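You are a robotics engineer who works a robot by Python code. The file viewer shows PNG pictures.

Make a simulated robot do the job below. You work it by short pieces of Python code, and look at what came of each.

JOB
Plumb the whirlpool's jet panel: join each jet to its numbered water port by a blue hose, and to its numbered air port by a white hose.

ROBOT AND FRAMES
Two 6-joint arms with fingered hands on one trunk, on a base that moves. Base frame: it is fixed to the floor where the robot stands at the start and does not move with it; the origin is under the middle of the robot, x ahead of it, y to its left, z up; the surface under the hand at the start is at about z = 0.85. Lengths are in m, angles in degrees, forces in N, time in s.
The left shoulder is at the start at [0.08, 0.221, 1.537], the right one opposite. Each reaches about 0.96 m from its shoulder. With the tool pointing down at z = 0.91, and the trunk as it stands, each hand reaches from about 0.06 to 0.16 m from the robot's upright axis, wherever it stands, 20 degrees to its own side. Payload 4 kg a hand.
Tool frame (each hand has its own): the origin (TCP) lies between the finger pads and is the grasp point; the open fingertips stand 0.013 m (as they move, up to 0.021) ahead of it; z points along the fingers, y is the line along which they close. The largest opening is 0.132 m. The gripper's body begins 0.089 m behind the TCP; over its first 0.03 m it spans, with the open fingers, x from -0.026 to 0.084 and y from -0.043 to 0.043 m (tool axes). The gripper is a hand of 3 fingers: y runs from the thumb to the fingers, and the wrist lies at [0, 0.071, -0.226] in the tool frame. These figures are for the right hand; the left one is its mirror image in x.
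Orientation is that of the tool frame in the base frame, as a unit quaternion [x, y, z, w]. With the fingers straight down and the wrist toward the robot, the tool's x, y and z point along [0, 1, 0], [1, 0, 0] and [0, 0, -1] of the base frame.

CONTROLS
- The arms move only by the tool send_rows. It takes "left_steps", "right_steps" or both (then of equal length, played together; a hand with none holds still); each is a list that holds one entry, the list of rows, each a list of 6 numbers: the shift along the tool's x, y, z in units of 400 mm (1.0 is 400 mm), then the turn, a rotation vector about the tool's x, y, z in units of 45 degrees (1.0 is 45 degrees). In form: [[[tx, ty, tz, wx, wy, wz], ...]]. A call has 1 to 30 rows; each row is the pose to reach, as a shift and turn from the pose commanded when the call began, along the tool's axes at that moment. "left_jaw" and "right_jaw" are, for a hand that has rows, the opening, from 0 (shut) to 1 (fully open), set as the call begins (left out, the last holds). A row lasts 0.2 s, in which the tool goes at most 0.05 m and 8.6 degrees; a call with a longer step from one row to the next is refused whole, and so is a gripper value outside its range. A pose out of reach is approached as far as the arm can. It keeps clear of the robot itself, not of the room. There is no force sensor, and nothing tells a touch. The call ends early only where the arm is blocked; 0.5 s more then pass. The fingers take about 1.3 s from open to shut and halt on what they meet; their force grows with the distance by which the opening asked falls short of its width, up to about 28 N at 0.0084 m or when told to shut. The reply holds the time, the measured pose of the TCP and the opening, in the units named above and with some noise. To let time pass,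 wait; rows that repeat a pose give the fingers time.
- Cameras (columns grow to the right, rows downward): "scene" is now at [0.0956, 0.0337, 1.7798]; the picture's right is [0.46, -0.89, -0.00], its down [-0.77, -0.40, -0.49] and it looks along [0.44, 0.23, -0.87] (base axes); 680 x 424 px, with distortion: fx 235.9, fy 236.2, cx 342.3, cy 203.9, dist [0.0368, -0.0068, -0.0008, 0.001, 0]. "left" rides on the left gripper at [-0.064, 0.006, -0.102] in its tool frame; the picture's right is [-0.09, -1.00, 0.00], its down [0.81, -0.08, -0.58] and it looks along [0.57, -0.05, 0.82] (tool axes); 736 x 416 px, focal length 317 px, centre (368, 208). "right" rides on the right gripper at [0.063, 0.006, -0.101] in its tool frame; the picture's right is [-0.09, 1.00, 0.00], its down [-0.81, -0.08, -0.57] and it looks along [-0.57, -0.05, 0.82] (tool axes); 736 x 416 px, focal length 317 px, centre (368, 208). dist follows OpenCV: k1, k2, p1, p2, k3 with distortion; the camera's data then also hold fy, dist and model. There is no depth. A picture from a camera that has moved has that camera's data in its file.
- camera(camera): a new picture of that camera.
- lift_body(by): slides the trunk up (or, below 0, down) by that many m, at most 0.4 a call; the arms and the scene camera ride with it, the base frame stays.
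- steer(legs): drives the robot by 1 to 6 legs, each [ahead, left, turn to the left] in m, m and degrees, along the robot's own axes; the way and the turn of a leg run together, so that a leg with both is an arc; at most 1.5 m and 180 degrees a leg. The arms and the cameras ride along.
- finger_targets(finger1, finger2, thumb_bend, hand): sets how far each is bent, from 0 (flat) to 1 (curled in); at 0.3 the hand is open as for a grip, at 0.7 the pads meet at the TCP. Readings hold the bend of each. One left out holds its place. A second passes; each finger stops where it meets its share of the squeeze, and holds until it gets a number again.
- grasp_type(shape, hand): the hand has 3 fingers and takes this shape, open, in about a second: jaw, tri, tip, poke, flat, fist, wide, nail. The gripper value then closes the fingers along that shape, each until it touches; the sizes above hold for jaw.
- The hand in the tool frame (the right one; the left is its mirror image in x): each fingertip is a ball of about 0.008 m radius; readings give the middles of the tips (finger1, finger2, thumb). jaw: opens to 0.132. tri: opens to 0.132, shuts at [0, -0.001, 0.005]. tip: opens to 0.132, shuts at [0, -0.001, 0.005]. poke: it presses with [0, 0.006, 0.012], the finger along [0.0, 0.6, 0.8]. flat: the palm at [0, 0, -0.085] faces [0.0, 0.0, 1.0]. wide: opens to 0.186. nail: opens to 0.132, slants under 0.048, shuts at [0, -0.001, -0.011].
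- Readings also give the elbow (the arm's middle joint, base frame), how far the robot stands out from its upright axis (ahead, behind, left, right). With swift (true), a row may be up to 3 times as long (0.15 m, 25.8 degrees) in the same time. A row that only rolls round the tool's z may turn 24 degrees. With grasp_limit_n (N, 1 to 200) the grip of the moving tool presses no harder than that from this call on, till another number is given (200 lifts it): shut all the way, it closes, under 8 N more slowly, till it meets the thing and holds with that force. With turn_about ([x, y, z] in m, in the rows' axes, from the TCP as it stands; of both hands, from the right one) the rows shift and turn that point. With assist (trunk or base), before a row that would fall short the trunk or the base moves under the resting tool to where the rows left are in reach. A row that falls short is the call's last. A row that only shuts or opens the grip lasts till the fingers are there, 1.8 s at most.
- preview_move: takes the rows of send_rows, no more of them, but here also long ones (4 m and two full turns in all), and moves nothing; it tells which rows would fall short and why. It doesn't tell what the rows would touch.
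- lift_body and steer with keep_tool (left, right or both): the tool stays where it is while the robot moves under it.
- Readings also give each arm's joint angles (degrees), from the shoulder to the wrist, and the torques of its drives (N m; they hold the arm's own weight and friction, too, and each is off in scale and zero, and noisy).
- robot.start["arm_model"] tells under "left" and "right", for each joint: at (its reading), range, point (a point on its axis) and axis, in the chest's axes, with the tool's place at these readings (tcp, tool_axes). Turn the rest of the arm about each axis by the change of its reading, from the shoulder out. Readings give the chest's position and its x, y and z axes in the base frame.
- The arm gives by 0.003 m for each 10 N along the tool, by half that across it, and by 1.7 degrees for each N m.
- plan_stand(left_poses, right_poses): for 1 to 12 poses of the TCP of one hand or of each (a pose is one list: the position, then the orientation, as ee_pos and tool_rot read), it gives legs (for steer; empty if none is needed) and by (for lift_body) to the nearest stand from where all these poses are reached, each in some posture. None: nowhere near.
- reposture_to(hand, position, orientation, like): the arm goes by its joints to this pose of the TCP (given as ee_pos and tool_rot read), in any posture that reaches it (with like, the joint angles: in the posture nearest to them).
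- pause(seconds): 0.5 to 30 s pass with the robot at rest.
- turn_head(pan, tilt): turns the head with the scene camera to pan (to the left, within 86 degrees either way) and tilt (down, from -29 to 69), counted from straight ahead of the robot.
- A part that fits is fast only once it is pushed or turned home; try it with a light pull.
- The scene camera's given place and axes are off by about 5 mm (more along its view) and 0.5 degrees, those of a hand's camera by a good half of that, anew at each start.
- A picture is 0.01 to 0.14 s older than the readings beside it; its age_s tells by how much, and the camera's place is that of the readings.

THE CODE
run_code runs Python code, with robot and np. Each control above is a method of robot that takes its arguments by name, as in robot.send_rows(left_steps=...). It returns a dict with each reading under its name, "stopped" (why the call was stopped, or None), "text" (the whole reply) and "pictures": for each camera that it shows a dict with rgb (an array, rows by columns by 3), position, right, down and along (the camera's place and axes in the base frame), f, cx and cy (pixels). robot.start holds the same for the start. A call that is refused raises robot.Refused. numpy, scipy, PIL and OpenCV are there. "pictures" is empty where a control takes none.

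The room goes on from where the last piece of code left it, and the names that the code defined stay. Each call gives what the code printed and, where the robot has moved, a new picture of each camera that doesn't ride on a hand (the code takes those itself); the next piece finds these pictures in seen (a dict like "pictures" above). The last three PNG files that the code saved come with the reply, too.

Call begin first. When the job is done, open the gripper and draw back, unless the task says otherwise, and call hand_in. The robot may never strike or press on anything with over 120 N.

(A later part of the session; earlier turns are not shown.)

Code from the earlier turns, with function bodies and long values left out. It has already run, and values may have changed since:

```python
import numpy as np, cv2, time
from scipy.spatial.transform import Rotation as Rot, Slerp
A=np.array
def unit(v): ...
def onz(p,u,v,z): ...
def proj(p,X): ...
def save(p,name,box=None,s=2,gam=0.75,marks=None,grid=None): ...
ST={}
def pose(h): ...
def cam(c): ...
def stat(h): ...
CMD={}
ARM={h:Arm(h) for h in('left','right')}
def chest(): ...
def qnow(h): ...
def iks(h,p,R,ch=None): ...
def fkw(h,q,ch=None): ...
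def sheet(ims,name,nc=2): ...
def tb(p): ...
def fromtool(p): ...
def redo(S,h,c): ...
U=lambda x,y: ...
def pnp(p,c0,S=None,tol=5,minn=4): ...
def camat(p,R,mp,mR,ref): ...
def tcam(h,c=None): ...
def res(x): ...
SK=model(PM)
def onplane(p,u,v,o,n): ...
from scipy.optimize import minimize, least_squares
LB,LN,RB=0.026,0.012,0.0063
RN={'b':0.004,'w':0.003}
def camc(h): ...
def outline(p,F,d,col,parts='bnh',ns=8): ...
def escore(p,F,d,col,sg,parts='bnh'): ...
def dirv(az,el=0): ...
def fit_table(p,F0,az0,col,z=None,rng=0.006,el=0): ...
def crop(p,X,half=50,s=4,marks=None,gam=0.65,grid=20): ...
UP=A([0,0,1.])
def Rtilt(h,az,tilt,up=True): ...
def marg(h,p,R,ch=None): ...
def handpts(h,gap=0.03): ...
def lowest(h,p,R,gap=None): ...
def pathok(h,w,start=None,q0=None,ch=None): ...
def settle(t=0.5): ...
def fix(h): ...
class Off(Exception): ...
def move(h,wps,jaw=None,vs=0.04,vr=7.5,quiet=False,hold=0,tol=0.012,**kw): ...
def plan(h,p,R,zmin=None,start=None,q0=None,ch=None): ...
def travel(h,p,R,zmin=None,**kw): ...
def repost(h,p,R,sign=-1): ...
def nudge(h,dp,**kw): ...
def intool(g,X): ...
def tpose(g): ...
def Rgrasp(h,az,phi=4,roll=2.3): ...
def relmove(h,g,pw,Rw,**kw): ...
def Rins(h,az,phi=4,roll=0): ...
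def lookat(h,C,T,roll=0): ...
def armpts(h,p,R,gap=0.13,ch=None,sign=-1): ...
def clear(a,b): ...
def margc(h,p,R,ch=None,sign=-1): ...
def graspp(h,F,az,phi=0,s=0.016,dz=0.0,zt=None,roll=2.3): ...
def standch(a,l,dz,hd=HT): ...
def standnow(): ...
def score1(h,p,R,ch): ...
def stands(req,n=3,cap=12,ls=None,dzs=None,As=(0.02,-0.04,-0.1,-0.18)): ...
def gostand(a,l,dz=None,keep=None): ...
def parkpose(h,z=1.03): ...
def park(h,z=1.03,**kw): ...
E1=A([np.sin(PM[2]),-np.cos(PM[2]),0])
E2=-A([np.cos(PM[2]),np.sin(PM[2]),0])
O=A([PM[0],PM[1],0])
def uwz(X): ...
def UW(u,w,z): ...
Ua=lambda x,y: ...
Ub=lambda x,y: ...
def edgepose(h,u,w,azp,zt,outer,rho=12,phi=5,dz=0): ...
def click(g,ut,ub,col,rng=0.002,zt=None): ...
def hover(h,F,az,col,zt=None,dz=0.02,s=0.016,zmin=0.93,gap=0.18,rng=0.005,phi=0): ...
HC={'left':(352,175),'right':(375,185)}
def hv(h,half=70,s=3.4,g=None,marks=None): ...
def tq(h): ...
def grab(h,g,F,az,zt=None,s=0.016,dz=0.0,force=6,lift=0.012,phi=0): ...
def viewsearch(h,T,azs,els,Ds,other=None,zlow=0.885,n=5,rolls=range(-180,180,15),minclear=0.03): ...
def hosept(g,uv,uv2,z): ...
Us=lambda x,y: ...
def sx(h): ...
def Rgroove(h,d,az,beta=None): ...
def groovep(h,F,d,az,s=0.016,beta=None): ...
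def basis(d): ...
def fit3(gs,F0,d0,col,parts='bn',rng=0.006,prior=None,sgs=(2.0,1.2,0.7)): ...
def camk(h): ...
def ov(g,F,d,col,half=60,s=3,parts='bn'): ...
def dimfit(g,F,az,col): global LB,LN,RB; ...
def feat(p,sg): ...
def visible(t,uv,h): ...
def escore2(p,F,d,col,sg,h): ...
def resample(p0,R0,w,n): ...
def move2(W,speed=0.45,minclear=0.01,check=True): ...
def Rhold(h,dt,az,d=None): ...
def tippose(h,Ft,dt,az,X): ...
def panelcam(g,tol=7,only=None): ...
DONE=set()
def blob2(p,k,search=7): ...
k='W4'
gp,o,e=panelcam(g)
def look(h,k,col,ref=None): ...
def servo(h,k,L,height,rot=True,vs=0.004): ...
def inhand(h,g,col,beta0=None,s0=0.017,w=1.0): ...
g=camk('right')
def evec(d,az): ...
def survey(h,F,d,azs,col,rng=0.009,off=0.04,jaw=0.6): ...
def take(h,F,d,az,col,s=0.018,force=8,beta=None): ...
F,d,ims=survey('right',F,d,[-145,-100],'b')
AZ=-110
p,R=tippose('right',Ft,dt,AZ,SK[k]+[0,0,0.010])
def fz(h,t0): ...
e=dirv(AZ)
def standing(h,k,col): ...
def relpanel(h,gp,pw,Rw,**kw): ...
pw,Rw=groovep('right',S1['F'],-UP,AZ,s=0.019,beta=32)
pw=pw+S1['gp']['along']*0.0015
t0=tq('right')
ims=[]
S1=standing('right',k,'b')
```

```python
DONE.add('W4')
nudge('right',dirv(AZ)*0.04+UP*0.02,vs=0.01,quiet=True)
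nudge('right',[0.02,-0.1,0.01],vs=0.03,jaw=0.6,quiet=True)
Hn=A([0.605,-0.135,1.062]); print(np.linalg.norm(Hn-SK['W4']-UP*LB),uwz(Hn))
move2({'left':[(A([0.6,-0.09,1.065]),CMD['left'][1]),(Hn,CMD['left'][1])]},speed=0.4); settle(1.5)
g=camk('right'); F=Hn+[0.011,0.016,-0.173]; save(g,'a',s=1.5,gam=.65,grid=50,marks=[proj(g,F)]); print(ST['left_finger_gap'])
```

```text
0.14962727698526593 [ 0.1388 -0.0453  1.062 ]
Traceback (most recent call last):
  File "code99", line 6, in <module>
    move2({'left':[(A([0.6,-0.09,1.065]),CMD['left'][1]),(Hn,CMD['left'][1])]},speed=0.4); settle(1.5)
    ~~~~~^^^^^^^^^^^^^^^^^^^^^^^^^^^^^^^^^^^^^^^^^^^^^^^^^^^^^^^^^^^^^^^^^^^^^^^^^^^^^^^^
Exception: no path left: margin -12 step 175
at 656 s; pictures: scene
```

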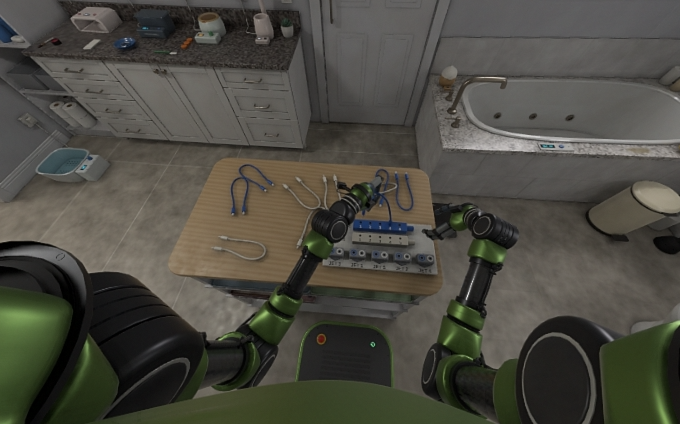

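```python
stat('left'); R0=CMD['left'][1]
for yaw in(0,-10,-20,-30,15,30):
  for pit in(0,-15,15):
    R=Rot.from_euler('z',yaw,degrees=True)*R0*Rot.from_euler('x',pit,degrees=True)
    mm,mj,q=pathok('left',[(Hn,R)]); q2=pathok('left',[(Hn,R),(UW(0.17,0.06,1.05),R)])
    print(yaw,pit,round(mm),round(mj),q.round(0),'|',round(q2[0]),round(q2[1]),q2[2].round(0))
```

```text
left p [ 0.5849 -0.0422  1.0499] x [-0.49 -0.87  0.  ] z [ 0.68 -0.39 -0.62] gap 0.0022 q [-27.0, -6.1, 0.0, 115.1, 30.4, -19.4, 151.6] t 655.7
0 0 -12 174 [-38.   3. 107. 176.  19.   4.] | -12 174 [-53.  -5. 114. 135.  24.  42.]
0 -15 -14 177 [-38.  10. 108. 178.  41.   2.] | -14 177 [-52.   2. 116. 159.  44.  20.]
0 15 6 140 [-38.  -0. 101.  14.   6. 166.] | 6 140 [-54.  -8. 107.  63.  19. 113.]
-10 0 23 3 [-32.   4. 106.  39. -23. 144.] | -16 172 [-47.  -6. 115. 180.  17.   1.]
-10 -15 9 5 [-33.  11. 107.  19. -43. 163.] | -16 184 [ -47.    1.  117. -180.   41.    0.]
-10 15 32 21 [-32.   1. 100. 115. -15.  69.] | -7 160 [-47.  -9. 108.   1.   8. 179.]
-20 0 30 10 [-27.   6. 104.  61. -34. 125.] | 30 10 [-40.  -5. 114.  45. -24. 139.]
-20 -15 23 5 [-29.  12. 105.  37. -49. 147.] | 11 5 [-42.   2. 116.  22. -44. 161.]
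-20 15 34 15 [-26.   3.  97. 106. -30.  82.] | 34 15 [-40.  -8. 107. 117. -18.  67.]
-30 0 31 12 [-23.  10.  99.  73. -46. 115.] | 31 12 [-35.  -2. 111.  65. -36. 121.]
-30 -15 26 6 [-26.  15. 101.  50. -56. 135.] | 26 6 [-37.   4. 114.  39. -50. 145.]
-30 15 34 16 [-22.   7.  93. 104. -44.  87.] | 34 16 [-33.  -5. 104. 107. -33.  81.]
15 0 -2 158 [-46.   5. 105. 124.  30.  51.] | -2 158 [-61.  -1. 109. 109.  42.  64.]
15 -15 -12 165 [-44.  12. 106. 149.  46.  28.] | -12 165 [-59.   5. 112. 134.  54.  41.]
15 15 -4 152 [-47.   2.  98.  73.  25. 101.] | -4 152 [-63.  -3. 102.  75.  41.  96.]
30 0 0 156 [-52.  10.  98. 105.  48.  67.] | 0 156 [-67.   6. 102.  98.  61.  71.]
30 -15 -8 163 [-50.  16. 101. 128.  57.  47.] | -8 163 [-63.  10. 105. 119.  68.  55.]
30 15 0 152 [-54.   8.  92.  76.  47.  93.] | 0 152 [-69.   4.  94.  75.  61.  90.]
at 656 s; pictures: none, as the robot has not moved
```

```python
RH=Rot.from_euler('z',-20,degrees=True)*R0
move2({'left':[(A([0.595,-0.07,1.06]),RH),(Hn,RH)]},speed=0.4); settle(1.5)
g=camk('right'); F=Hn+[0.015,0.012,-0.173]; save(g,'a',s=1.5,gam=.65,grid=50,marks=[proj(g,F)]); print(ST['left_finger_gap'])
```

```text
0.0027
at 660 s; pictures: scene, a.png
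```

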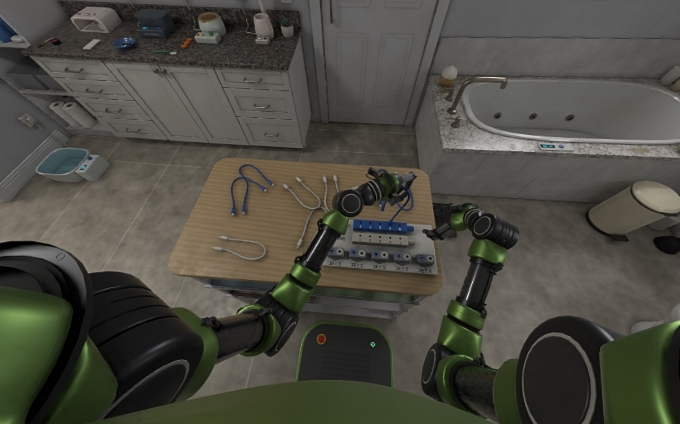

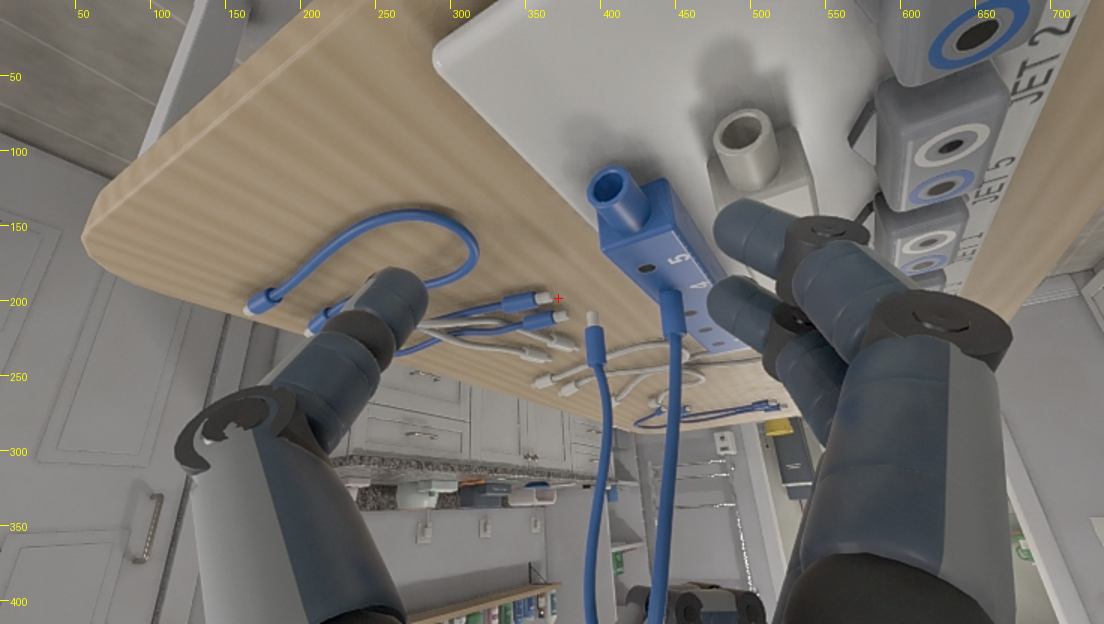

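```python
X=onz(g,395,219,0.89); print(X,uwz(X))
F,d,sc=fit3([g],X,-UP,'b',rng=0.004); print(F,uwz(F),d,sc)
gl=camc('left'); save(gl,'a',s=1.5,gam=.65,grid=50,marks=[proj(gl,F),proj(gl,F-d*LB)])
```

```text
[ 0.6181 -0.0668  0.89  ] [ 0.0728 -0.067   0.89  ]
[ 0.6187 -0.0638  0.8885] [ 0.07   -0.0679  0.8885] [ 0.0027 -0.0375 -0.9993] 0.6575439714250111
at 660 s; pictures: a.png
```

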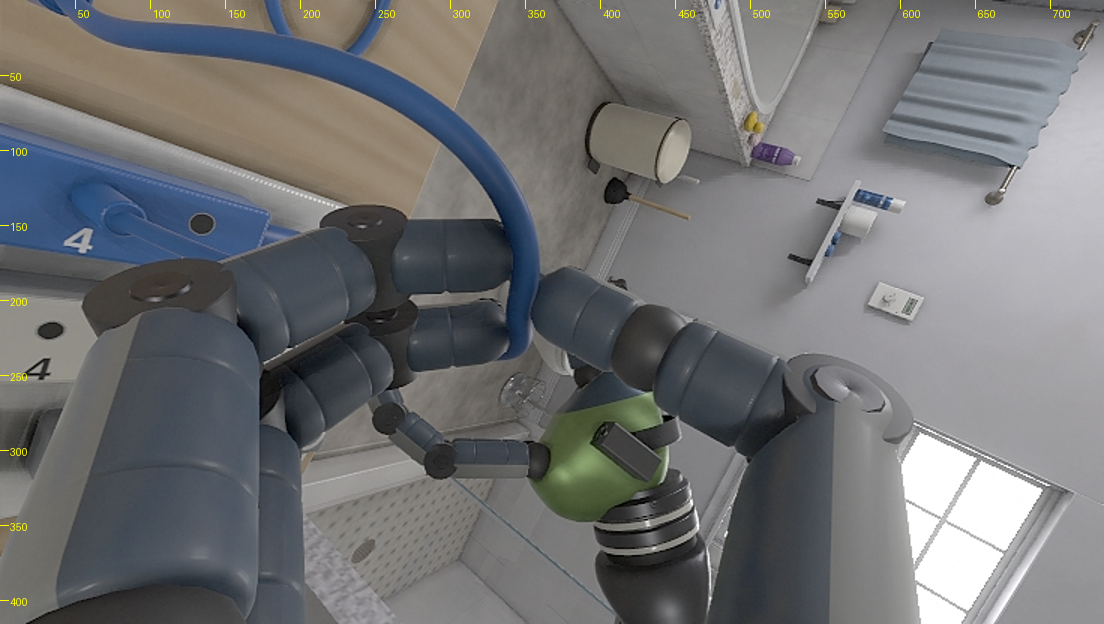

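```python
RH2=Rot.from_euler('z',-40,degrees=True)*RH; Hn2=A([0.578,-0.125,1.068]); print(np.linalg.norm(Hn2-SK['W4']-UP*LB),pathok('left',[(Hn2,RH2)]))
move2({'left':(Hn2,RH2)},speed=0.4); settle(1.5)
g=camk('right'); Fg=Hn2+Rot.from_euler('z',-40,degrees=True).apply(F-Hn); print(Fg)
save(g,'a',s=1.5,gam=.65,grid=50,marks=[proj(g,Fg)]); print(ST['left_finger_gap'])
```

```text
0.14767235018983607 (np.float64(34.790792309851), np.float64(6.274263572968017), array([-16.3449,  20.7724,  84.7013,  89.1992, -80.2092, 105.6982]))
[ 0.6342 -0.0793  0.8945]
0.0025
at 666 s; pictures: scene, a.png
```

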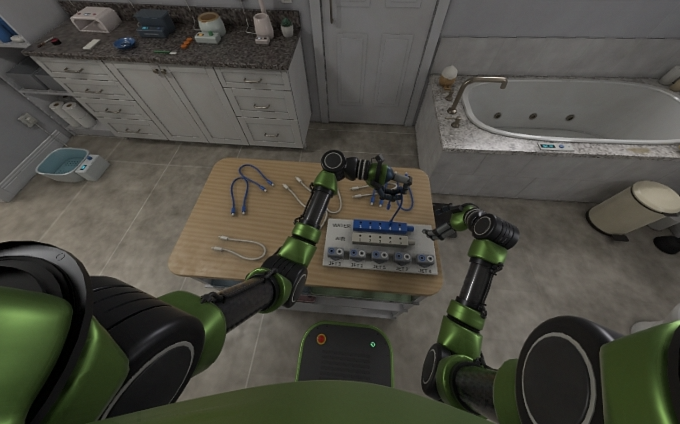

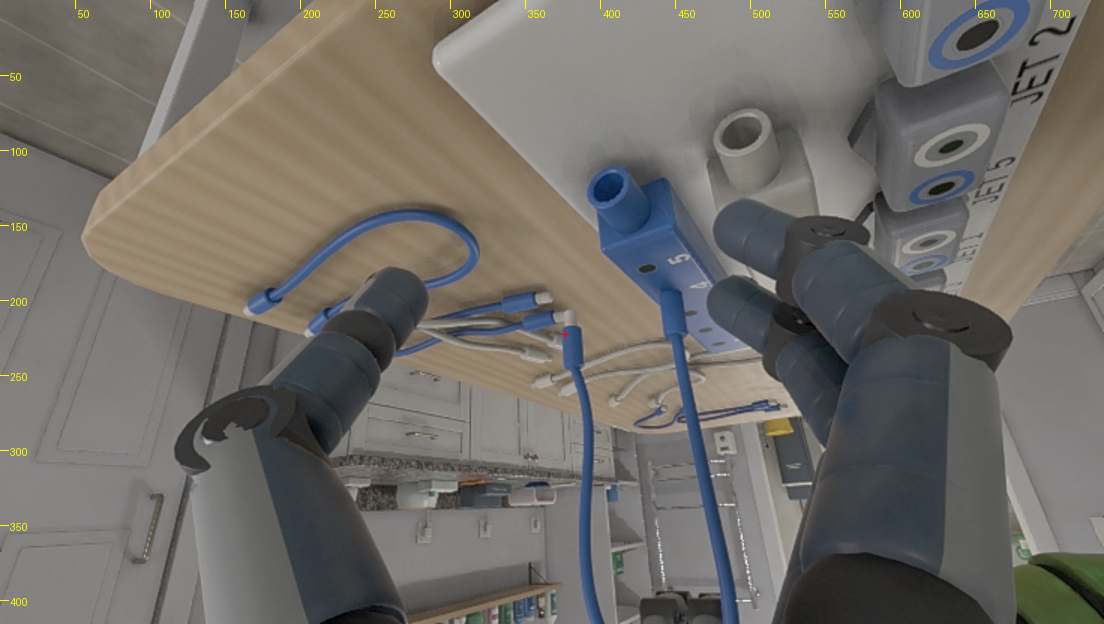

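```python
RH3=RH2*Rot.from_euler('x',28,degrees=True); print(pathok('left',[(Hn2,RH3)]))
move2({'left':(Hn2,RH3)},speed=0.4); settle(1.5)
g=camk('right'); save(g,'a',s=1.5,gam=.65,grid=50); print(ST['left_finger_gap'])
```

```text
(np.float64(30.451789616570224), np.float64(4.719037419620122), array([-14.8431,  20.2364,  66.3081, 120.4369, -84.5482,  83.1689]))
0.0025
at 670 s; pictures: scene, a.png
```

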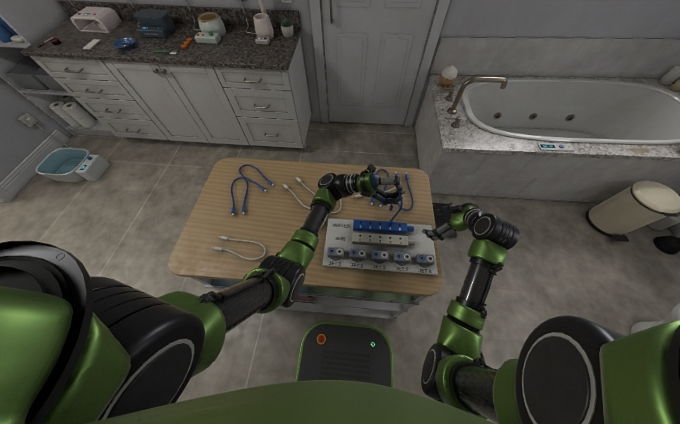

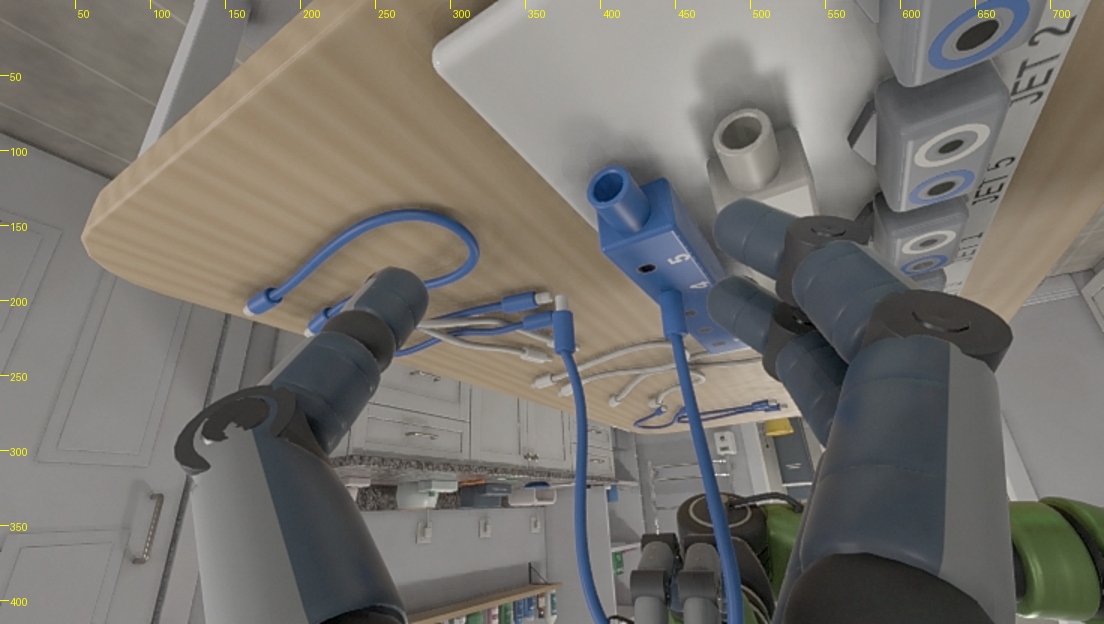

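```python
F,d,sc=fit3([g],onz(g,375,208,0.893),-UP,'b',rng=0.004); print(F,uwz(F),d,sc)
def table(h,F,d,azs=range(-180,1,10),off=0.0):
    o='left' if h=='right' else 'right'; L=armpts(o,*CMD[o],0.01)
    print('az   ',''.join('%5d'%a for a in azs))
    for of in(0,0.04):
        PR=[(p+evec(d,a)*of,R) for a in azs for p,R in [groovep(h,F,d,a)]]
        print('marg ',''.join('%5d'%score1(h,p,R,chest()) for p,R in PR))
        print('clear',''.join('%5d'%(1000*clear(L,armpts(h,p,R,0.04))) for p,R in PR))
table('right',F,d)
print('J4b  ',''.join('%5d'%score1('right',*groovep('right',SK['J4b'],-UP,a,beta=26),chest()) for a in range(-180,1,10)))
```

```text
[ 0.6279 -0.0978  0.8875] [ 0.1048 -0.0728  0.8875] [-0.0033 -0.0553 -0.9985] 0.6430541567859196
az     -180 -170 -160 -150 -140 -130 -120 -110 -100  -90  -80  -70  -60  -50  -40  -30  -20  -10    0
marg     16   24   28   28   26   26   27   28   20    6   -5    0    9   18   26   26   21   14    5
clear   -33  -29  -34  -35  -38  -30  -19  -14   -6    2   12   21   30   35   35   28   24   24   21
marg     13   22   24   22   21   21   22   25   14    1   -5    4   13   22   30   18    5  -99  -99
clear     5    7    5    0    0    4   12   23   30   38   47   56   66   63   56   54   51   83   72
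J4b       3    0   -1   -2   -3   -2   -1    1   -4    0    8   13   17   18   12    6    1   -4   -9
at 670 s; pictures: none, as the robot has not moved
```

```python
Pf=A([0.6,-0.42,1.06]); travel('right',Pf,CMD['right'][1],quiet=True)
Rn=Rgroove('right',-UP,-40); print(iks('right',Pf,Rn),qnow('right'))
repost('right',Pf,Rn)
p,R=groovep('right',F,d,-60); travel('right',p+evec(d,-60)*0.1+UP*0.03,R,quiet=True)
F,d,ims=survey('right',F,d,[-62,-25],'b')
sheet(ims,'a',2)
```

```text
Traceback (most recent call last):
  File "code106", line 2, in <module>
    Pf=A([0.6,-0.42,1.06]); travel('right',Pf,CMD['right'][1],quiet=True)
                            ~~~~~~^^^^^^^^^^^^^^^^^^^^^^^^^^^^^^^^^^^^^^^
Exception: no path: margin -1 step 2
at 670 s; pictures: none, as the robot has not moved
```

```python
Pf=A([0.6,-0.42,1.04]); travel('right',Pf,Rgroove('right',-UP,-150,40),quiet=True)
Rn=Rgroove('right',-UP,-50); print(iks('right',Pf,Rn),qnow('right'))
repost('right',Pf,Rn)
p,R=groovep('right',F,d,-60); travel('right',p+evec(d,-60)*0.1+UP*0.03,R,quiet=True)
F,d,ims=survey('right',F,d,[-60,-25],'b')
sheet(ims,'a',2)
```

```text
[(array([  38.1173,   33.4993,   77.9834, -126.9517,  113.1415,  -38.0232]), np.float64(1.8585162397303634)), (array([  38.1173,   33.4993,   77.9834,   53.0481, -113.1431,  141.9802]), np.float64(1.8568623557699055))] [  37.2    1.2  121.5    6.7  -69.2 -134.3]
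right p [ 0.6005 -0.4208  1.0392] x [ 0.55 -0.66 -0.51] z [-0.33  0.39 -0.86] gap 0.0792 q [38.5, 33.5, 0.0, 78.5, 53.4, -113.7, 142.0] t 678.2
survey [ 0.6235 -0.1072  0.8874] [-0.0006  0.0042 -1.    ] 0.51
at 686 s; pictures: scene, a.png
```

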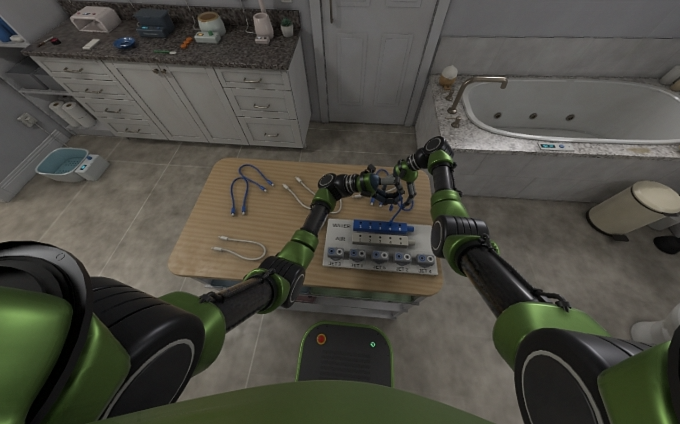

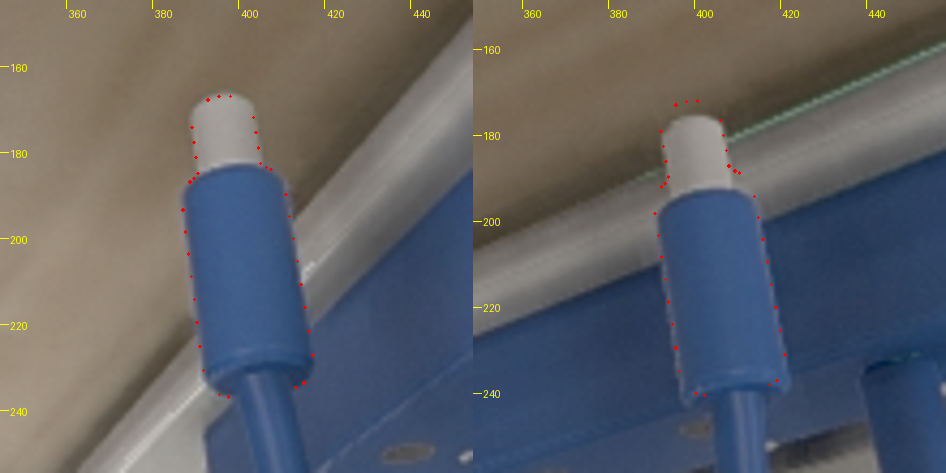

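```python
def fitmulti(gs,F,d,col,rng=0.009):
    fits=[fit3([g],F,d,col,rng=rng) for g in gs]
    M=np.zeros((3,3));b=np.zeros(3);N=np.zeros((3,3));dv=np.zeros(3)
    for g,(Fi,di,sc) in zip(gs,fits):
        C=Fi-di*0.007; r=unit(C-g['position']); C=C-r*0.002
        W=(np.eye(3)-np.outer(r,r))/1.0**2+np.outer(r,r)/3.5**2; M+=W; b+=W@C
        n=unit(np.cross(r,di)); Wd=np.outer(n,n)/1.0**2+np.eye(3)/3.0**2; N+=Wd; dv+=Wd@di
    d=unit(np.linalg.solve(N,dv)); C=np.linalg.solve(M,b)
    print('   views',[((f[0]-f[1]*.007-C)*1000).round(1).tolist() for f in fits],[round(f[2],2) for f in fits])
    return C+d*0.007,d,fits
def survey(h,F,d,azs,col,rng=0.009,off=0.04,jaw=0.6):
    gs=[]
    for a in azs:
        p,R=groovep(h,F,d,a); P=p+evec(d,a)*off
        if jaw is not None: move(h,CMD[h],jaw=jaw,quiet=True,grasp_limit_n=200); jaw=None
        move2({h:plan(h,P,R)[1]},speed=0.8); settle(); gs.append(camk(h))
    F,d,fits=fitmulti(gs,F,d,col,rng=rng); print('survey',F,d)
    return F,d,[ov(g,f[0],f[1],col,55,4.3) for g,f in zip(gs,fits)]
F,d,ims=survey('right',F,d,[-22,-55],'b',rng=0.004)
AZ=-45
Ft,dt,i2=take('right',F,d,AZ,'b',s=0.018,force=7,beta=33)
sheet(ims+i2,'a',2)
```

```text
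views [[-7.4, 0.7, -2.8], [-3.7, 8.9, -3.9]] [np.float64(0.52), np.float64(0.56)]
survey [ 0.6205 -0.1049  0.8867] [ 0.0546 -0.0481 -0.9974]
take: shift [ 1.4  0.  -0.4] depth diff -2.2 sc 0.58
[[0.0118, 0.0102, 0.0058], [-0.0119, 0.0032, 0.0029], [-0.0007, -0.0139, 0.0034]] 0.0058
inhand Ft [ 7.2 -2.8 19.3] dt [ 0.42 -0.2   0.89] beta 25.5 s 16.2 sc 0.57
at 698 s; pictures: scene, a.png
```

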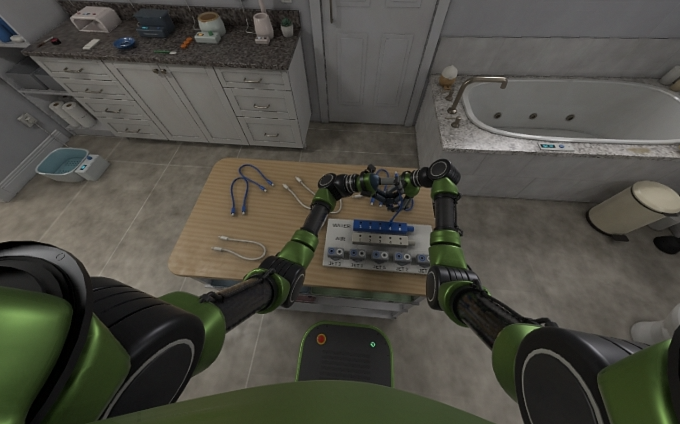

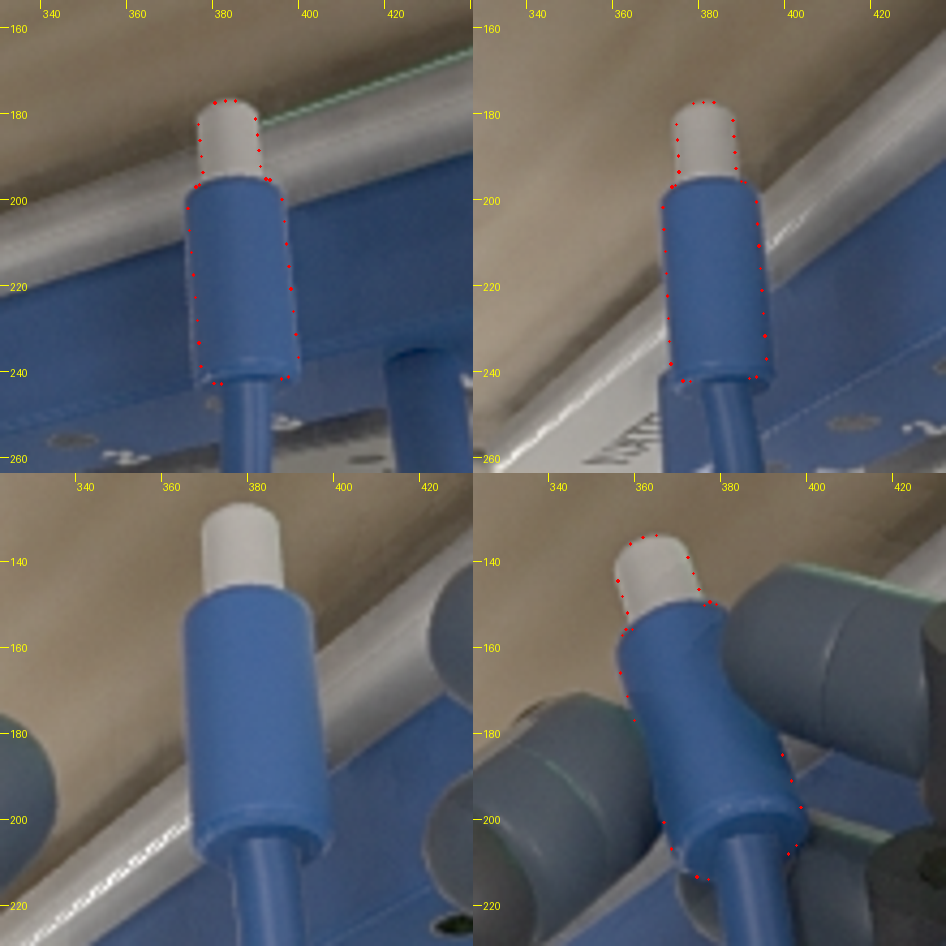

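```python
def regrip(h,dv,col,force=7,s=0.018):
    move(h,CMD[h],jaw=0.27,hold=5,quiet=True,grasp_limit_n=200); nudge(h,dv,vs=0.004,quiet=True); settle(1.0); g=camc(h); ims=[crop(g,(HC[h][0],175),55,4.3)]
    move(h,CMD[h],jaw=0,hold=8,grasp_limit_n=force,quiet=True); settle(); print(ST[h+'_fingertips'],ST[h+'_finger_gap'])
    g=camc(h); Ft,dt,t,b=inhand(h,g,col,s0=s); uv=outline(t,Ft,dt,col,'bn')[0]
    print('inhand Ft',(Ft*1000).round(1),'dt',dt.round(2),'beta %.1f'%np.degrees(np.arctan2(abs(dt[0]),dt[2])),'s %.1f'%((Ft-[0,Ft[1],.0044])@dt*1000),'sc %.2f'%-b.fun)
    return Ft,dt,ims+[crop(t,(HC[h][0],175),55,4.3,uv[visible(t,uv,h)])]
al=CMD['right'][1].apply(tcam('right')['along'])
Ft,dt,ims=regrip('right',-al*0.004,'b'); sheet(ims,'a',2)
```

```text
[[0.0114, 0.0087, 0.0062], [-0.0124, 0.0071, 0.0036], [0.0003, -0.0121, 0.0024]] 0.0042
inhand Ft [ 5.  -0.1 21.6] dt [ 0.29 -0.09  0.95] beta 16.7 s 17.9 sc 0.53
at 706 s; pictures: scene, a.png
```

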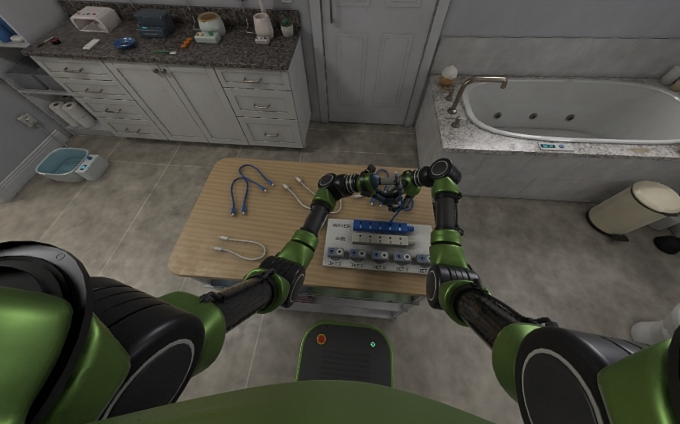

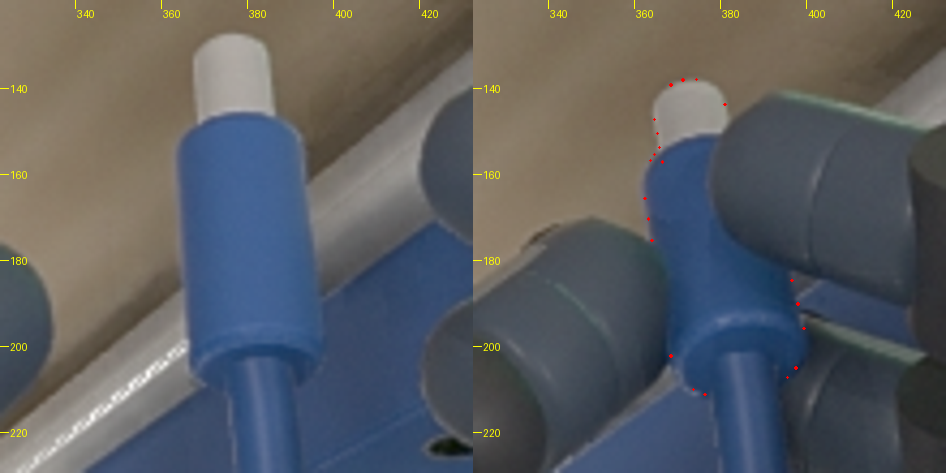

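```python
R1=Rhold('right',dt,-50); p1=UW(0.2,-0.03,0.945)-R1.apply(Ft+dt*LN)
move2({'right':[(CMD['right'][0]+[0,-0.02,0.03],CMD['right'][1]),(p1,R1)],'left':(CMD['left'][0]+[0,-0.01,0.0],RH2)},speed=0.35)
move('left',CMD['left'],jaw=0.7,hold=6,quiet=True,grasp_limit_n=200)
zl=CMD['left'][1].apply([0,0,1]); nudge('left',-zl*0.05+[0,0.03,-0.01],vs=0.01,quiet=True); nudge('left',[0,0.06,0.02],vs=0.02,quiet=True); settle(1)
print(ST['right_fingertips'])
save(camc('left'),None,s=1).save('a.png'); save(cam('scene'),'b',box=(310,150,470,280),s=5)
```

```text
[[0.0117, 0.0082, 0.0045], [-0.012, 0.0064, 0.0054], [0.0006, -0.0116, 0.0041]]
at 716 s; pictures: scene, a.png, b.png
```

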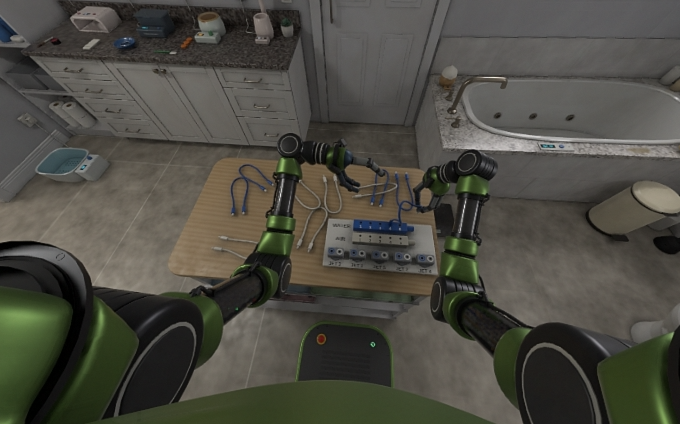

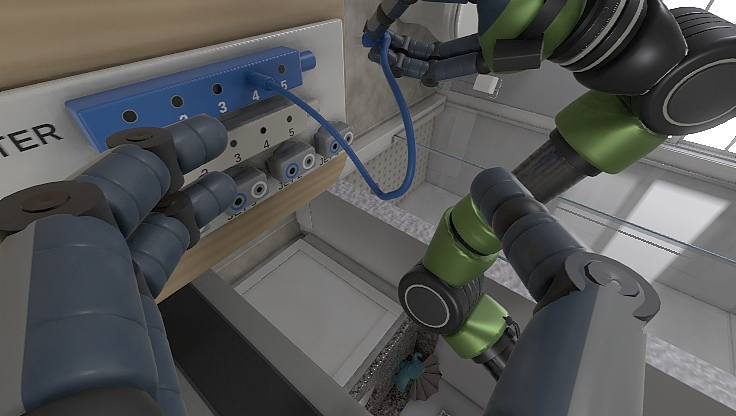

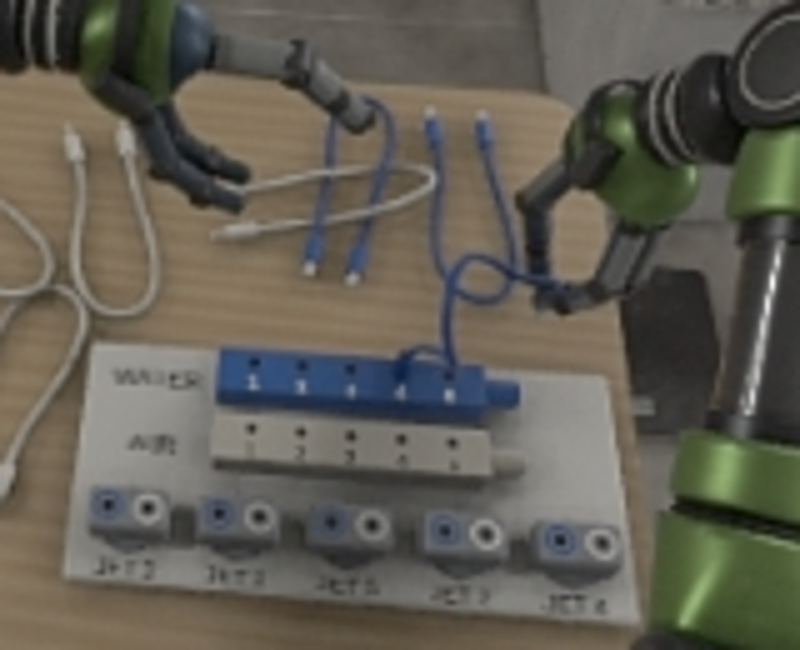

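```python
lib13 = r'''
BIAS={'right':0.0025,'left':0.0}
def look(h,k,col,quiet=False):
    g=camc(h); gp,o,e=panelcam(g)
    Ft,dt,t,b=inhand(h,g,col)
    uv=outline(t,Ft,dt,col,'bn')[0]
    tt=Ft+dt*LN; r=unit(tt-t['position']); tt=tt-r*BIAS[h]
    dt2=unit(tt-(Ft-dt*0.017)+r*BIAS[h]*0.3); Ft2=tt-dt2*LN
    tp,tR=tpose(gp); tip=tp+tR.apply(tt); d=tR.apply(dt2)
    if not quiet: print('%s n=%d%s e=%.1f'%(k,len(o),'*' if k in [x[0] for x in o] else '',e or 0),'tip',((tip-SK[k])*1000).round(1),'tilt',np.degrees(d[:2]).round(1),'beta %.1f'%np.degrees(np.arctan2(abs(dt2[0]),dt2[2])),'Ft',(Ft*1000).round(1),'sc %.2f'%-b.fun)
    th=np.linspace(0,6.28,12); ring=proj(gp,SK[k]+RN[col]*np.stack([np.cos(th),np.sin(th),0*th],1))
    im=crop(t,(HC[h][0],165),55,4.3,np.r_[uv[visible(t,uv,h)],ring])
    return dict(g=g,gp=gp,Ft=Ft2,dt=dt2,tip=tip,d=d,im=im,tp=tp,tR=tR,o=o,sc=-b.fun)
'''
exec(lib13)
nudge('left',[0,0.12,0.0],quiet=True)
k='J4b'; AZ=-50
L=look('right',k,'b'); Ft,dt=L['Ft'],L['dt']
p,R=tippose('right',Ft,dt,AZ,SK[k]+[0,0,0.011])
move2({'right':[(p+[0,0,.025],R),(p,R)]},speed=0.35); settle(1)
L1=look('right',k,'b'); servo('right',k,L1,0.006)
L2=look('right',k,'b')
sheet([L1['im'],L2['im']],'a',2); save(L2['g'],'b',s=1.5,marks=[x[1] for x in L2['o']])
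```

```text
J4b n=7* e=1.9 tip [149.1  29.3  61.2] tilt [  7.5 -16.4] beta 34.6 Ft [ 4.8  1.2 11.6] sc 0.47
J4b n=7* e=1.1 tip [-6.8  2.   4.7] tilt [-5.5  0.9] beta 30.6 Ft [ 9.1  2.9 21.2] sc 0.45
J4b n=7* e=0.9 tip [ 1.9 -0.7 11.3] tilt [ 4.3 -1.4] beta 34.3 Ft [ 7.   2.1 15.7] sc 0.48
at 723 s; pictures: scene, a.png, b.png
```

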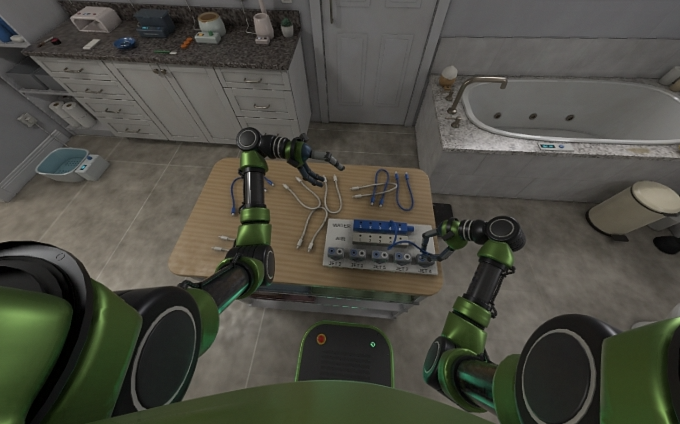

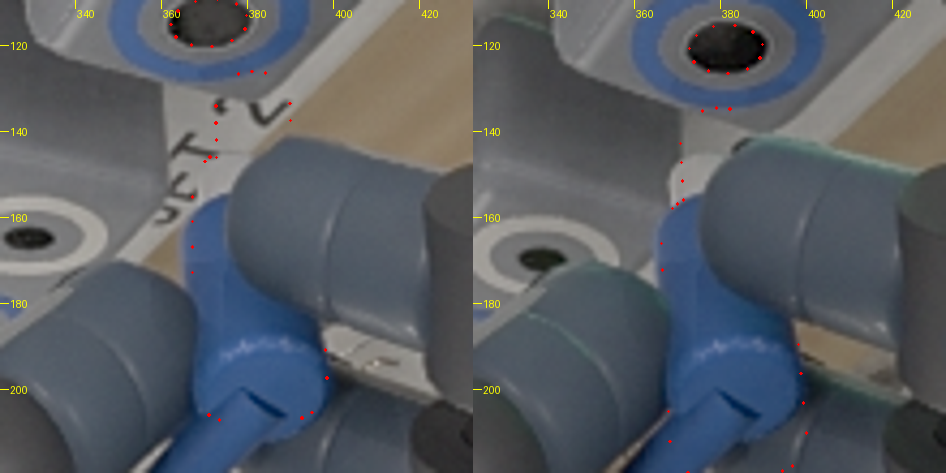

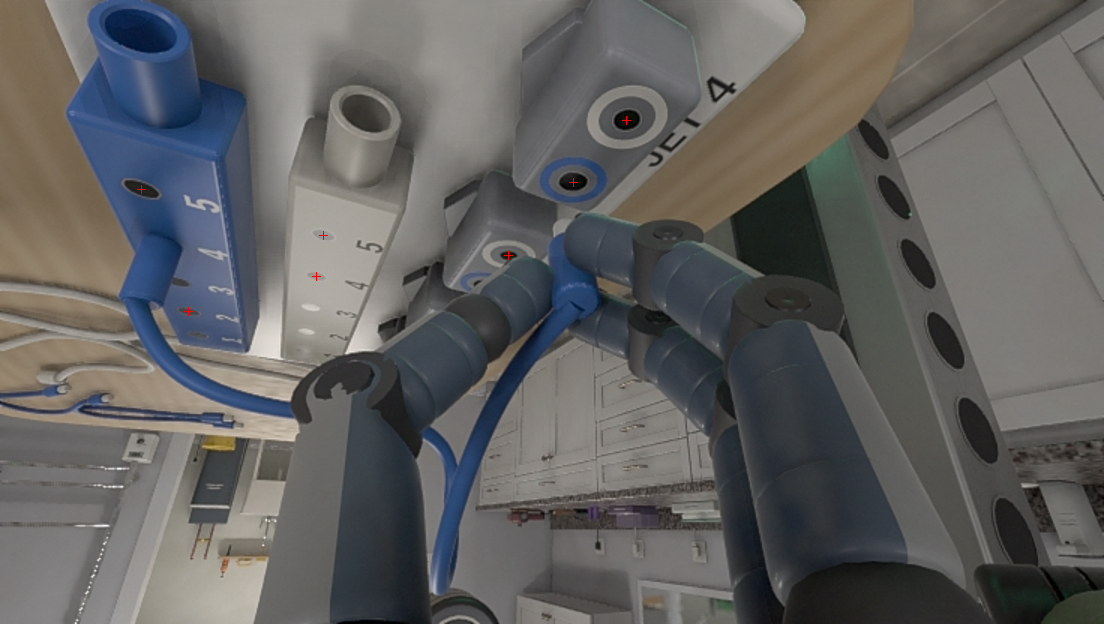

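```python
nudge('right',[0,0,0.004],quiet=True)
T=SK[k]+[0,0,0.015]
cand=viewsearch('left',T,[-55,-40,-70,-20],[25,35],[0.24],zlow=0.915)
c=cand[0]; b=plan('left',c[7],c[8],0.96); print(b[2:])
```

```text
[(-55, 25, 0.24, 30, 15, np.float64(0.087)), (-55, 35, 0.24, 30, 17, np.float64(0.075)), (-55, 35, 0.24, 45, 17, np.float64(0.071)), (-70, 35, 0.24, -15, 16, np.float64(0.087)), (-70, 35, 0.24, 0, 20, np.float64(0.078))]
(np.float64(6.969853254897188), np.float64(6.023135515329017), array([-23.568 ,  -9.5072,  93.9176,  75.0506, -87.6985, -34.9987]), 0)
at 724 s; pictures: scene
```

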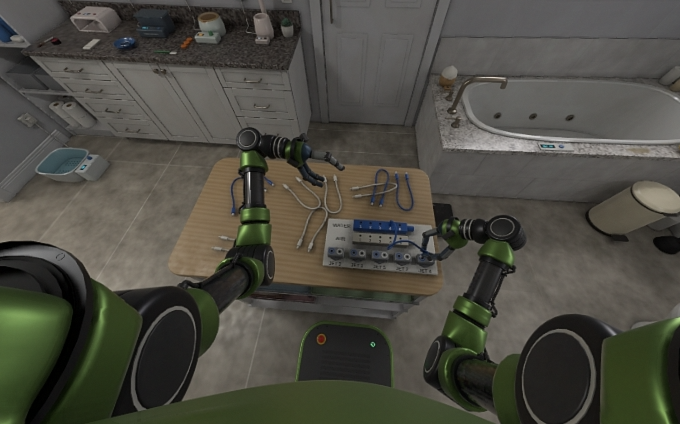

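```python
cand=viewsearch('left',T,[-45,-35,-55],[22,30],[0.28],zlow=0.915)
c=cand[0]; print(c[7])
travel('left',[0.42,0.12,1.02],c[8],zmin=0.94,quiet=True,jaw=1); travel('left',c[7],c[8],quiet=True); settle()
gl=camc('left'); glp,o,e=panelcam(gl); print([x[0] for x in o],e)
save(gl,'b',s=1.5,marks=[x[1] for x in o]); crop(glp,T,45,8).save('a.png')
```

```text
[(-55, 30, 0.28, 45, 14, np.float64(0.118)), (-45, 30, 0.28, 90, 13, np.float64(0.091)), (-45, 30, 0.28, 75, 12, np.float64(0.108)), (-55, 22, 0.28, 30, 11, np.float64(0.13)), (-55, 30, 0.28, 30, 11, np.float64(0.12))]
[ 0.3727 -0.1244  1.0017]
Traceback (most recent call last):
  File "code113", line 4, in <module>
    travel('left',[0.42,0.12,1.02],c[8],zmin=0.94,quiet=True,jaw=1); travel('left',c[7],c[8],quiet=True); settle()
    ~~~~~~^^^^^^^^^^^^^^^^^^^^^^^^^^^^^^^^^^^^^^^^^^^^^^^^^^^^^^^^^
Exception: no path: margin -24 step 5
at 724 s; pictures: none, as the robot has not moved
```

```python
lib14 = r'''
def qpts(h,q,gap,ch=None):
    c,C=ch if ch is not None else chest(); p,R,axs,pts=ARM[h].fk(q,True); P,r=handpts(h,gap)
    P=np.r_[P@R.T+p,np.linspace(pts[2],pts[4],7)]; r=np.r_[r,[.055]*7]
    return P@C.T+c,r,P
ZARCH=[0.0]
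def floorz(P):
    """height that must be cleared at each point: table, or the plumbed panel"""
    u=(P-O)@E1; w=(P-O)@E2
    z=np.where((u>-0.75)&(u<0.36)&(w>-0.42)&(w<0.29),0.87,0.7)
    return z,u,w
def jplan(h,p,R,zmin=0.93,gap=None,minclear=0.025,tries=250,obst=None):
    p=A(p,float); p0,R0=CMD[h]; o='left' if h=='right' else 'right'; gap=ST[h+'_finger_gap'] if gap is None else gap
    q0=min([q for q,m in iks(h,p0,R0)] or [qnow(h)],key=lambda q:np.abs(q-qnow(h)).max())
    so=[q for q,m in iks(h,p,R) if q[4]*q0[4]>0 and m>0.5]
    if not so: raise Exception('no ik %s'%[(q.round(0),round(m)) for q,m in iks(h,p,R)])
    q1=so[0]; Ot=qpts(o,qnow(o),ST[o+'_finger_gap'])[:2]; ob=OBST if obst is None else obst
    def marg(q):
        P,r,Pc=qpts(h,q,gap); z,u,w=floorz(P); z=np.where(z>0.8,zmin,z)
        m1=(P[:,2]-r-z).min(); m2=clear((P,r),Ot)-minclear
        m3=(np.hypot(Pc[:-7,0],np.maximum(np.abs(Pc[:-7,1])-0.12,0))-r[:-7]-0.2).min()
        m4=clear((P,r),ob) if ob is not None else 1
        return A([m1,m2,m3,m4])
    m0,m1=np.minimum(marg(q0),0),np.minimum(marg(q1),0)
    W=A([1.5,1.5,1.2,.6,.8,.5])
    def path(vs):
        Q=[q0]; 
        for b in vs+[q1]:
            a=Q[-1]; n=max(1,int(np.ceil(np.abs((b-a)*W).max()/4))); Q+=[a+(b-a)*i/n for i in range(1,n+1)]
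        return A(Q)
    def viol(Q,lim):
        n=len(Q); v=0
        for i in list(range(2,n-1,3))+list(range(1,n-1,3)):
            need=np.minimum(np.minimum(m0+0.006*i,0)-0.002,np.minimum(m1+0.006*(n-1-i),0)-0.002)
            v=max(v,(need-marg(Q[i])).max())
            if v>lim: break
        return v
    rng=np.random.default_rng(0); best=None; lo,hi=ARM[h].rng[:,0]+4,ARM[h].rng[:,1]-4; lo=lo.copy(); hi=hi.copy()
    lo[2]=35; lo[1]=-22
    if q0[4]<0: hi[4]=-15
    else: lo[4]=15
    if h=='left': lo[0]=-45
    else: lo[0]=-45
    for t in range(tries):
        if t==0: vs=[]
        else:
            sg=A([10,12,15,10,15,10])*(0.4+1.6*t/tries); fr=[0.5] if t%2 else [0.25,0.75]; base=rng.normal(size=6)*sg+A([0,6,8,0,0,0])
            vs=[np.clip(q0+(q1-q0)*f+base+rng.normal(size=6)*sg*0.5*(len(fr)>1),lo,hi) for f in fr]
        Q=path(vs)
        if best and best[0]<=0 and len(Q)>=len(best[1]): continue
        v=viol(Q,best[0] if best else 9)
        if best is None or v<best[0] or (v<=0 and len(Q)<len(best[1])): best=(max(v,0),Q)
        if best[0]<=0 and (t==0 or t>60): break
    v,Q=best
    pa,Ra=fkw(h,q0); pb,Rb=fkw(h,q1); out=[]; n=len(Q)-1
    for i in range(1,n+1):
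        t=i/n; pp,RR=fkw(h,Q[i])
        out.append((pp+(1-t)*(p0-pa)+t*(p-pb),Rot.from_rotvec((1-t)*(R0*Ra.inv()).as_rotvec()+t*(R*Rb.inv()).as_rotvec())*RR))
    return v,out
OBST=None
def jgo(h,p,R,zmin=0.93,jaw=None,maxv=0.004,**kw):
    gap=ST[h+'_finger_gap'] if jaw is None else max(ST[h+'_finger_gap'],jaw*0.132)
    v,w=jplan(h,p,R,zmin,gap,**kw)
    if v>maxv: raise Exception('jgo: best path violates by %.3f'%v)
    ex=dict(grasp_limit_n=200) if jaw else {}
    move(h,w,jaw=jaw,quiet=True,**ex)
'''
open('lib14.py','w').write(lib14); exec(lib14)
t_=time.time(); v,w=jplan('left',c[7],c[8],0.96,0.132); print(v,len(w),time.time()-t_,A([x[0] for x in w])[::4].round(2).tolist())
```

```text
0 18 0.03279232978820801 [[0.58, 0.1, 1.09], [0.58, 0.04, 1.05], [0.55, -0.02, 1.02], [0.49, -0.08, 1.01], [0.4, -0.12, 1.0]]
at 724 s; pictures: none, as the robot has not moved
```

```python
OBST=(A([[0.49,-0.13,0.98]]),A([0.075]))
jgo('left',c[7],c[8],0.95,jaw=1); settle()
gl=camc('left'); glp,o,e=panelcam(gl); print([x[0] for x in o],e)
save(gl,'b',s=1.5,marks=[x[1] for x in o]); crop(glp,T,45,8).save('a.png')
```

```text
['A4', 'A5', 'J5w', 'J2b', 'J2w', 'J4b', 'J4w'] 0.31967708039508125
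at 730 s; pictures: scene, b.png, a.png
```

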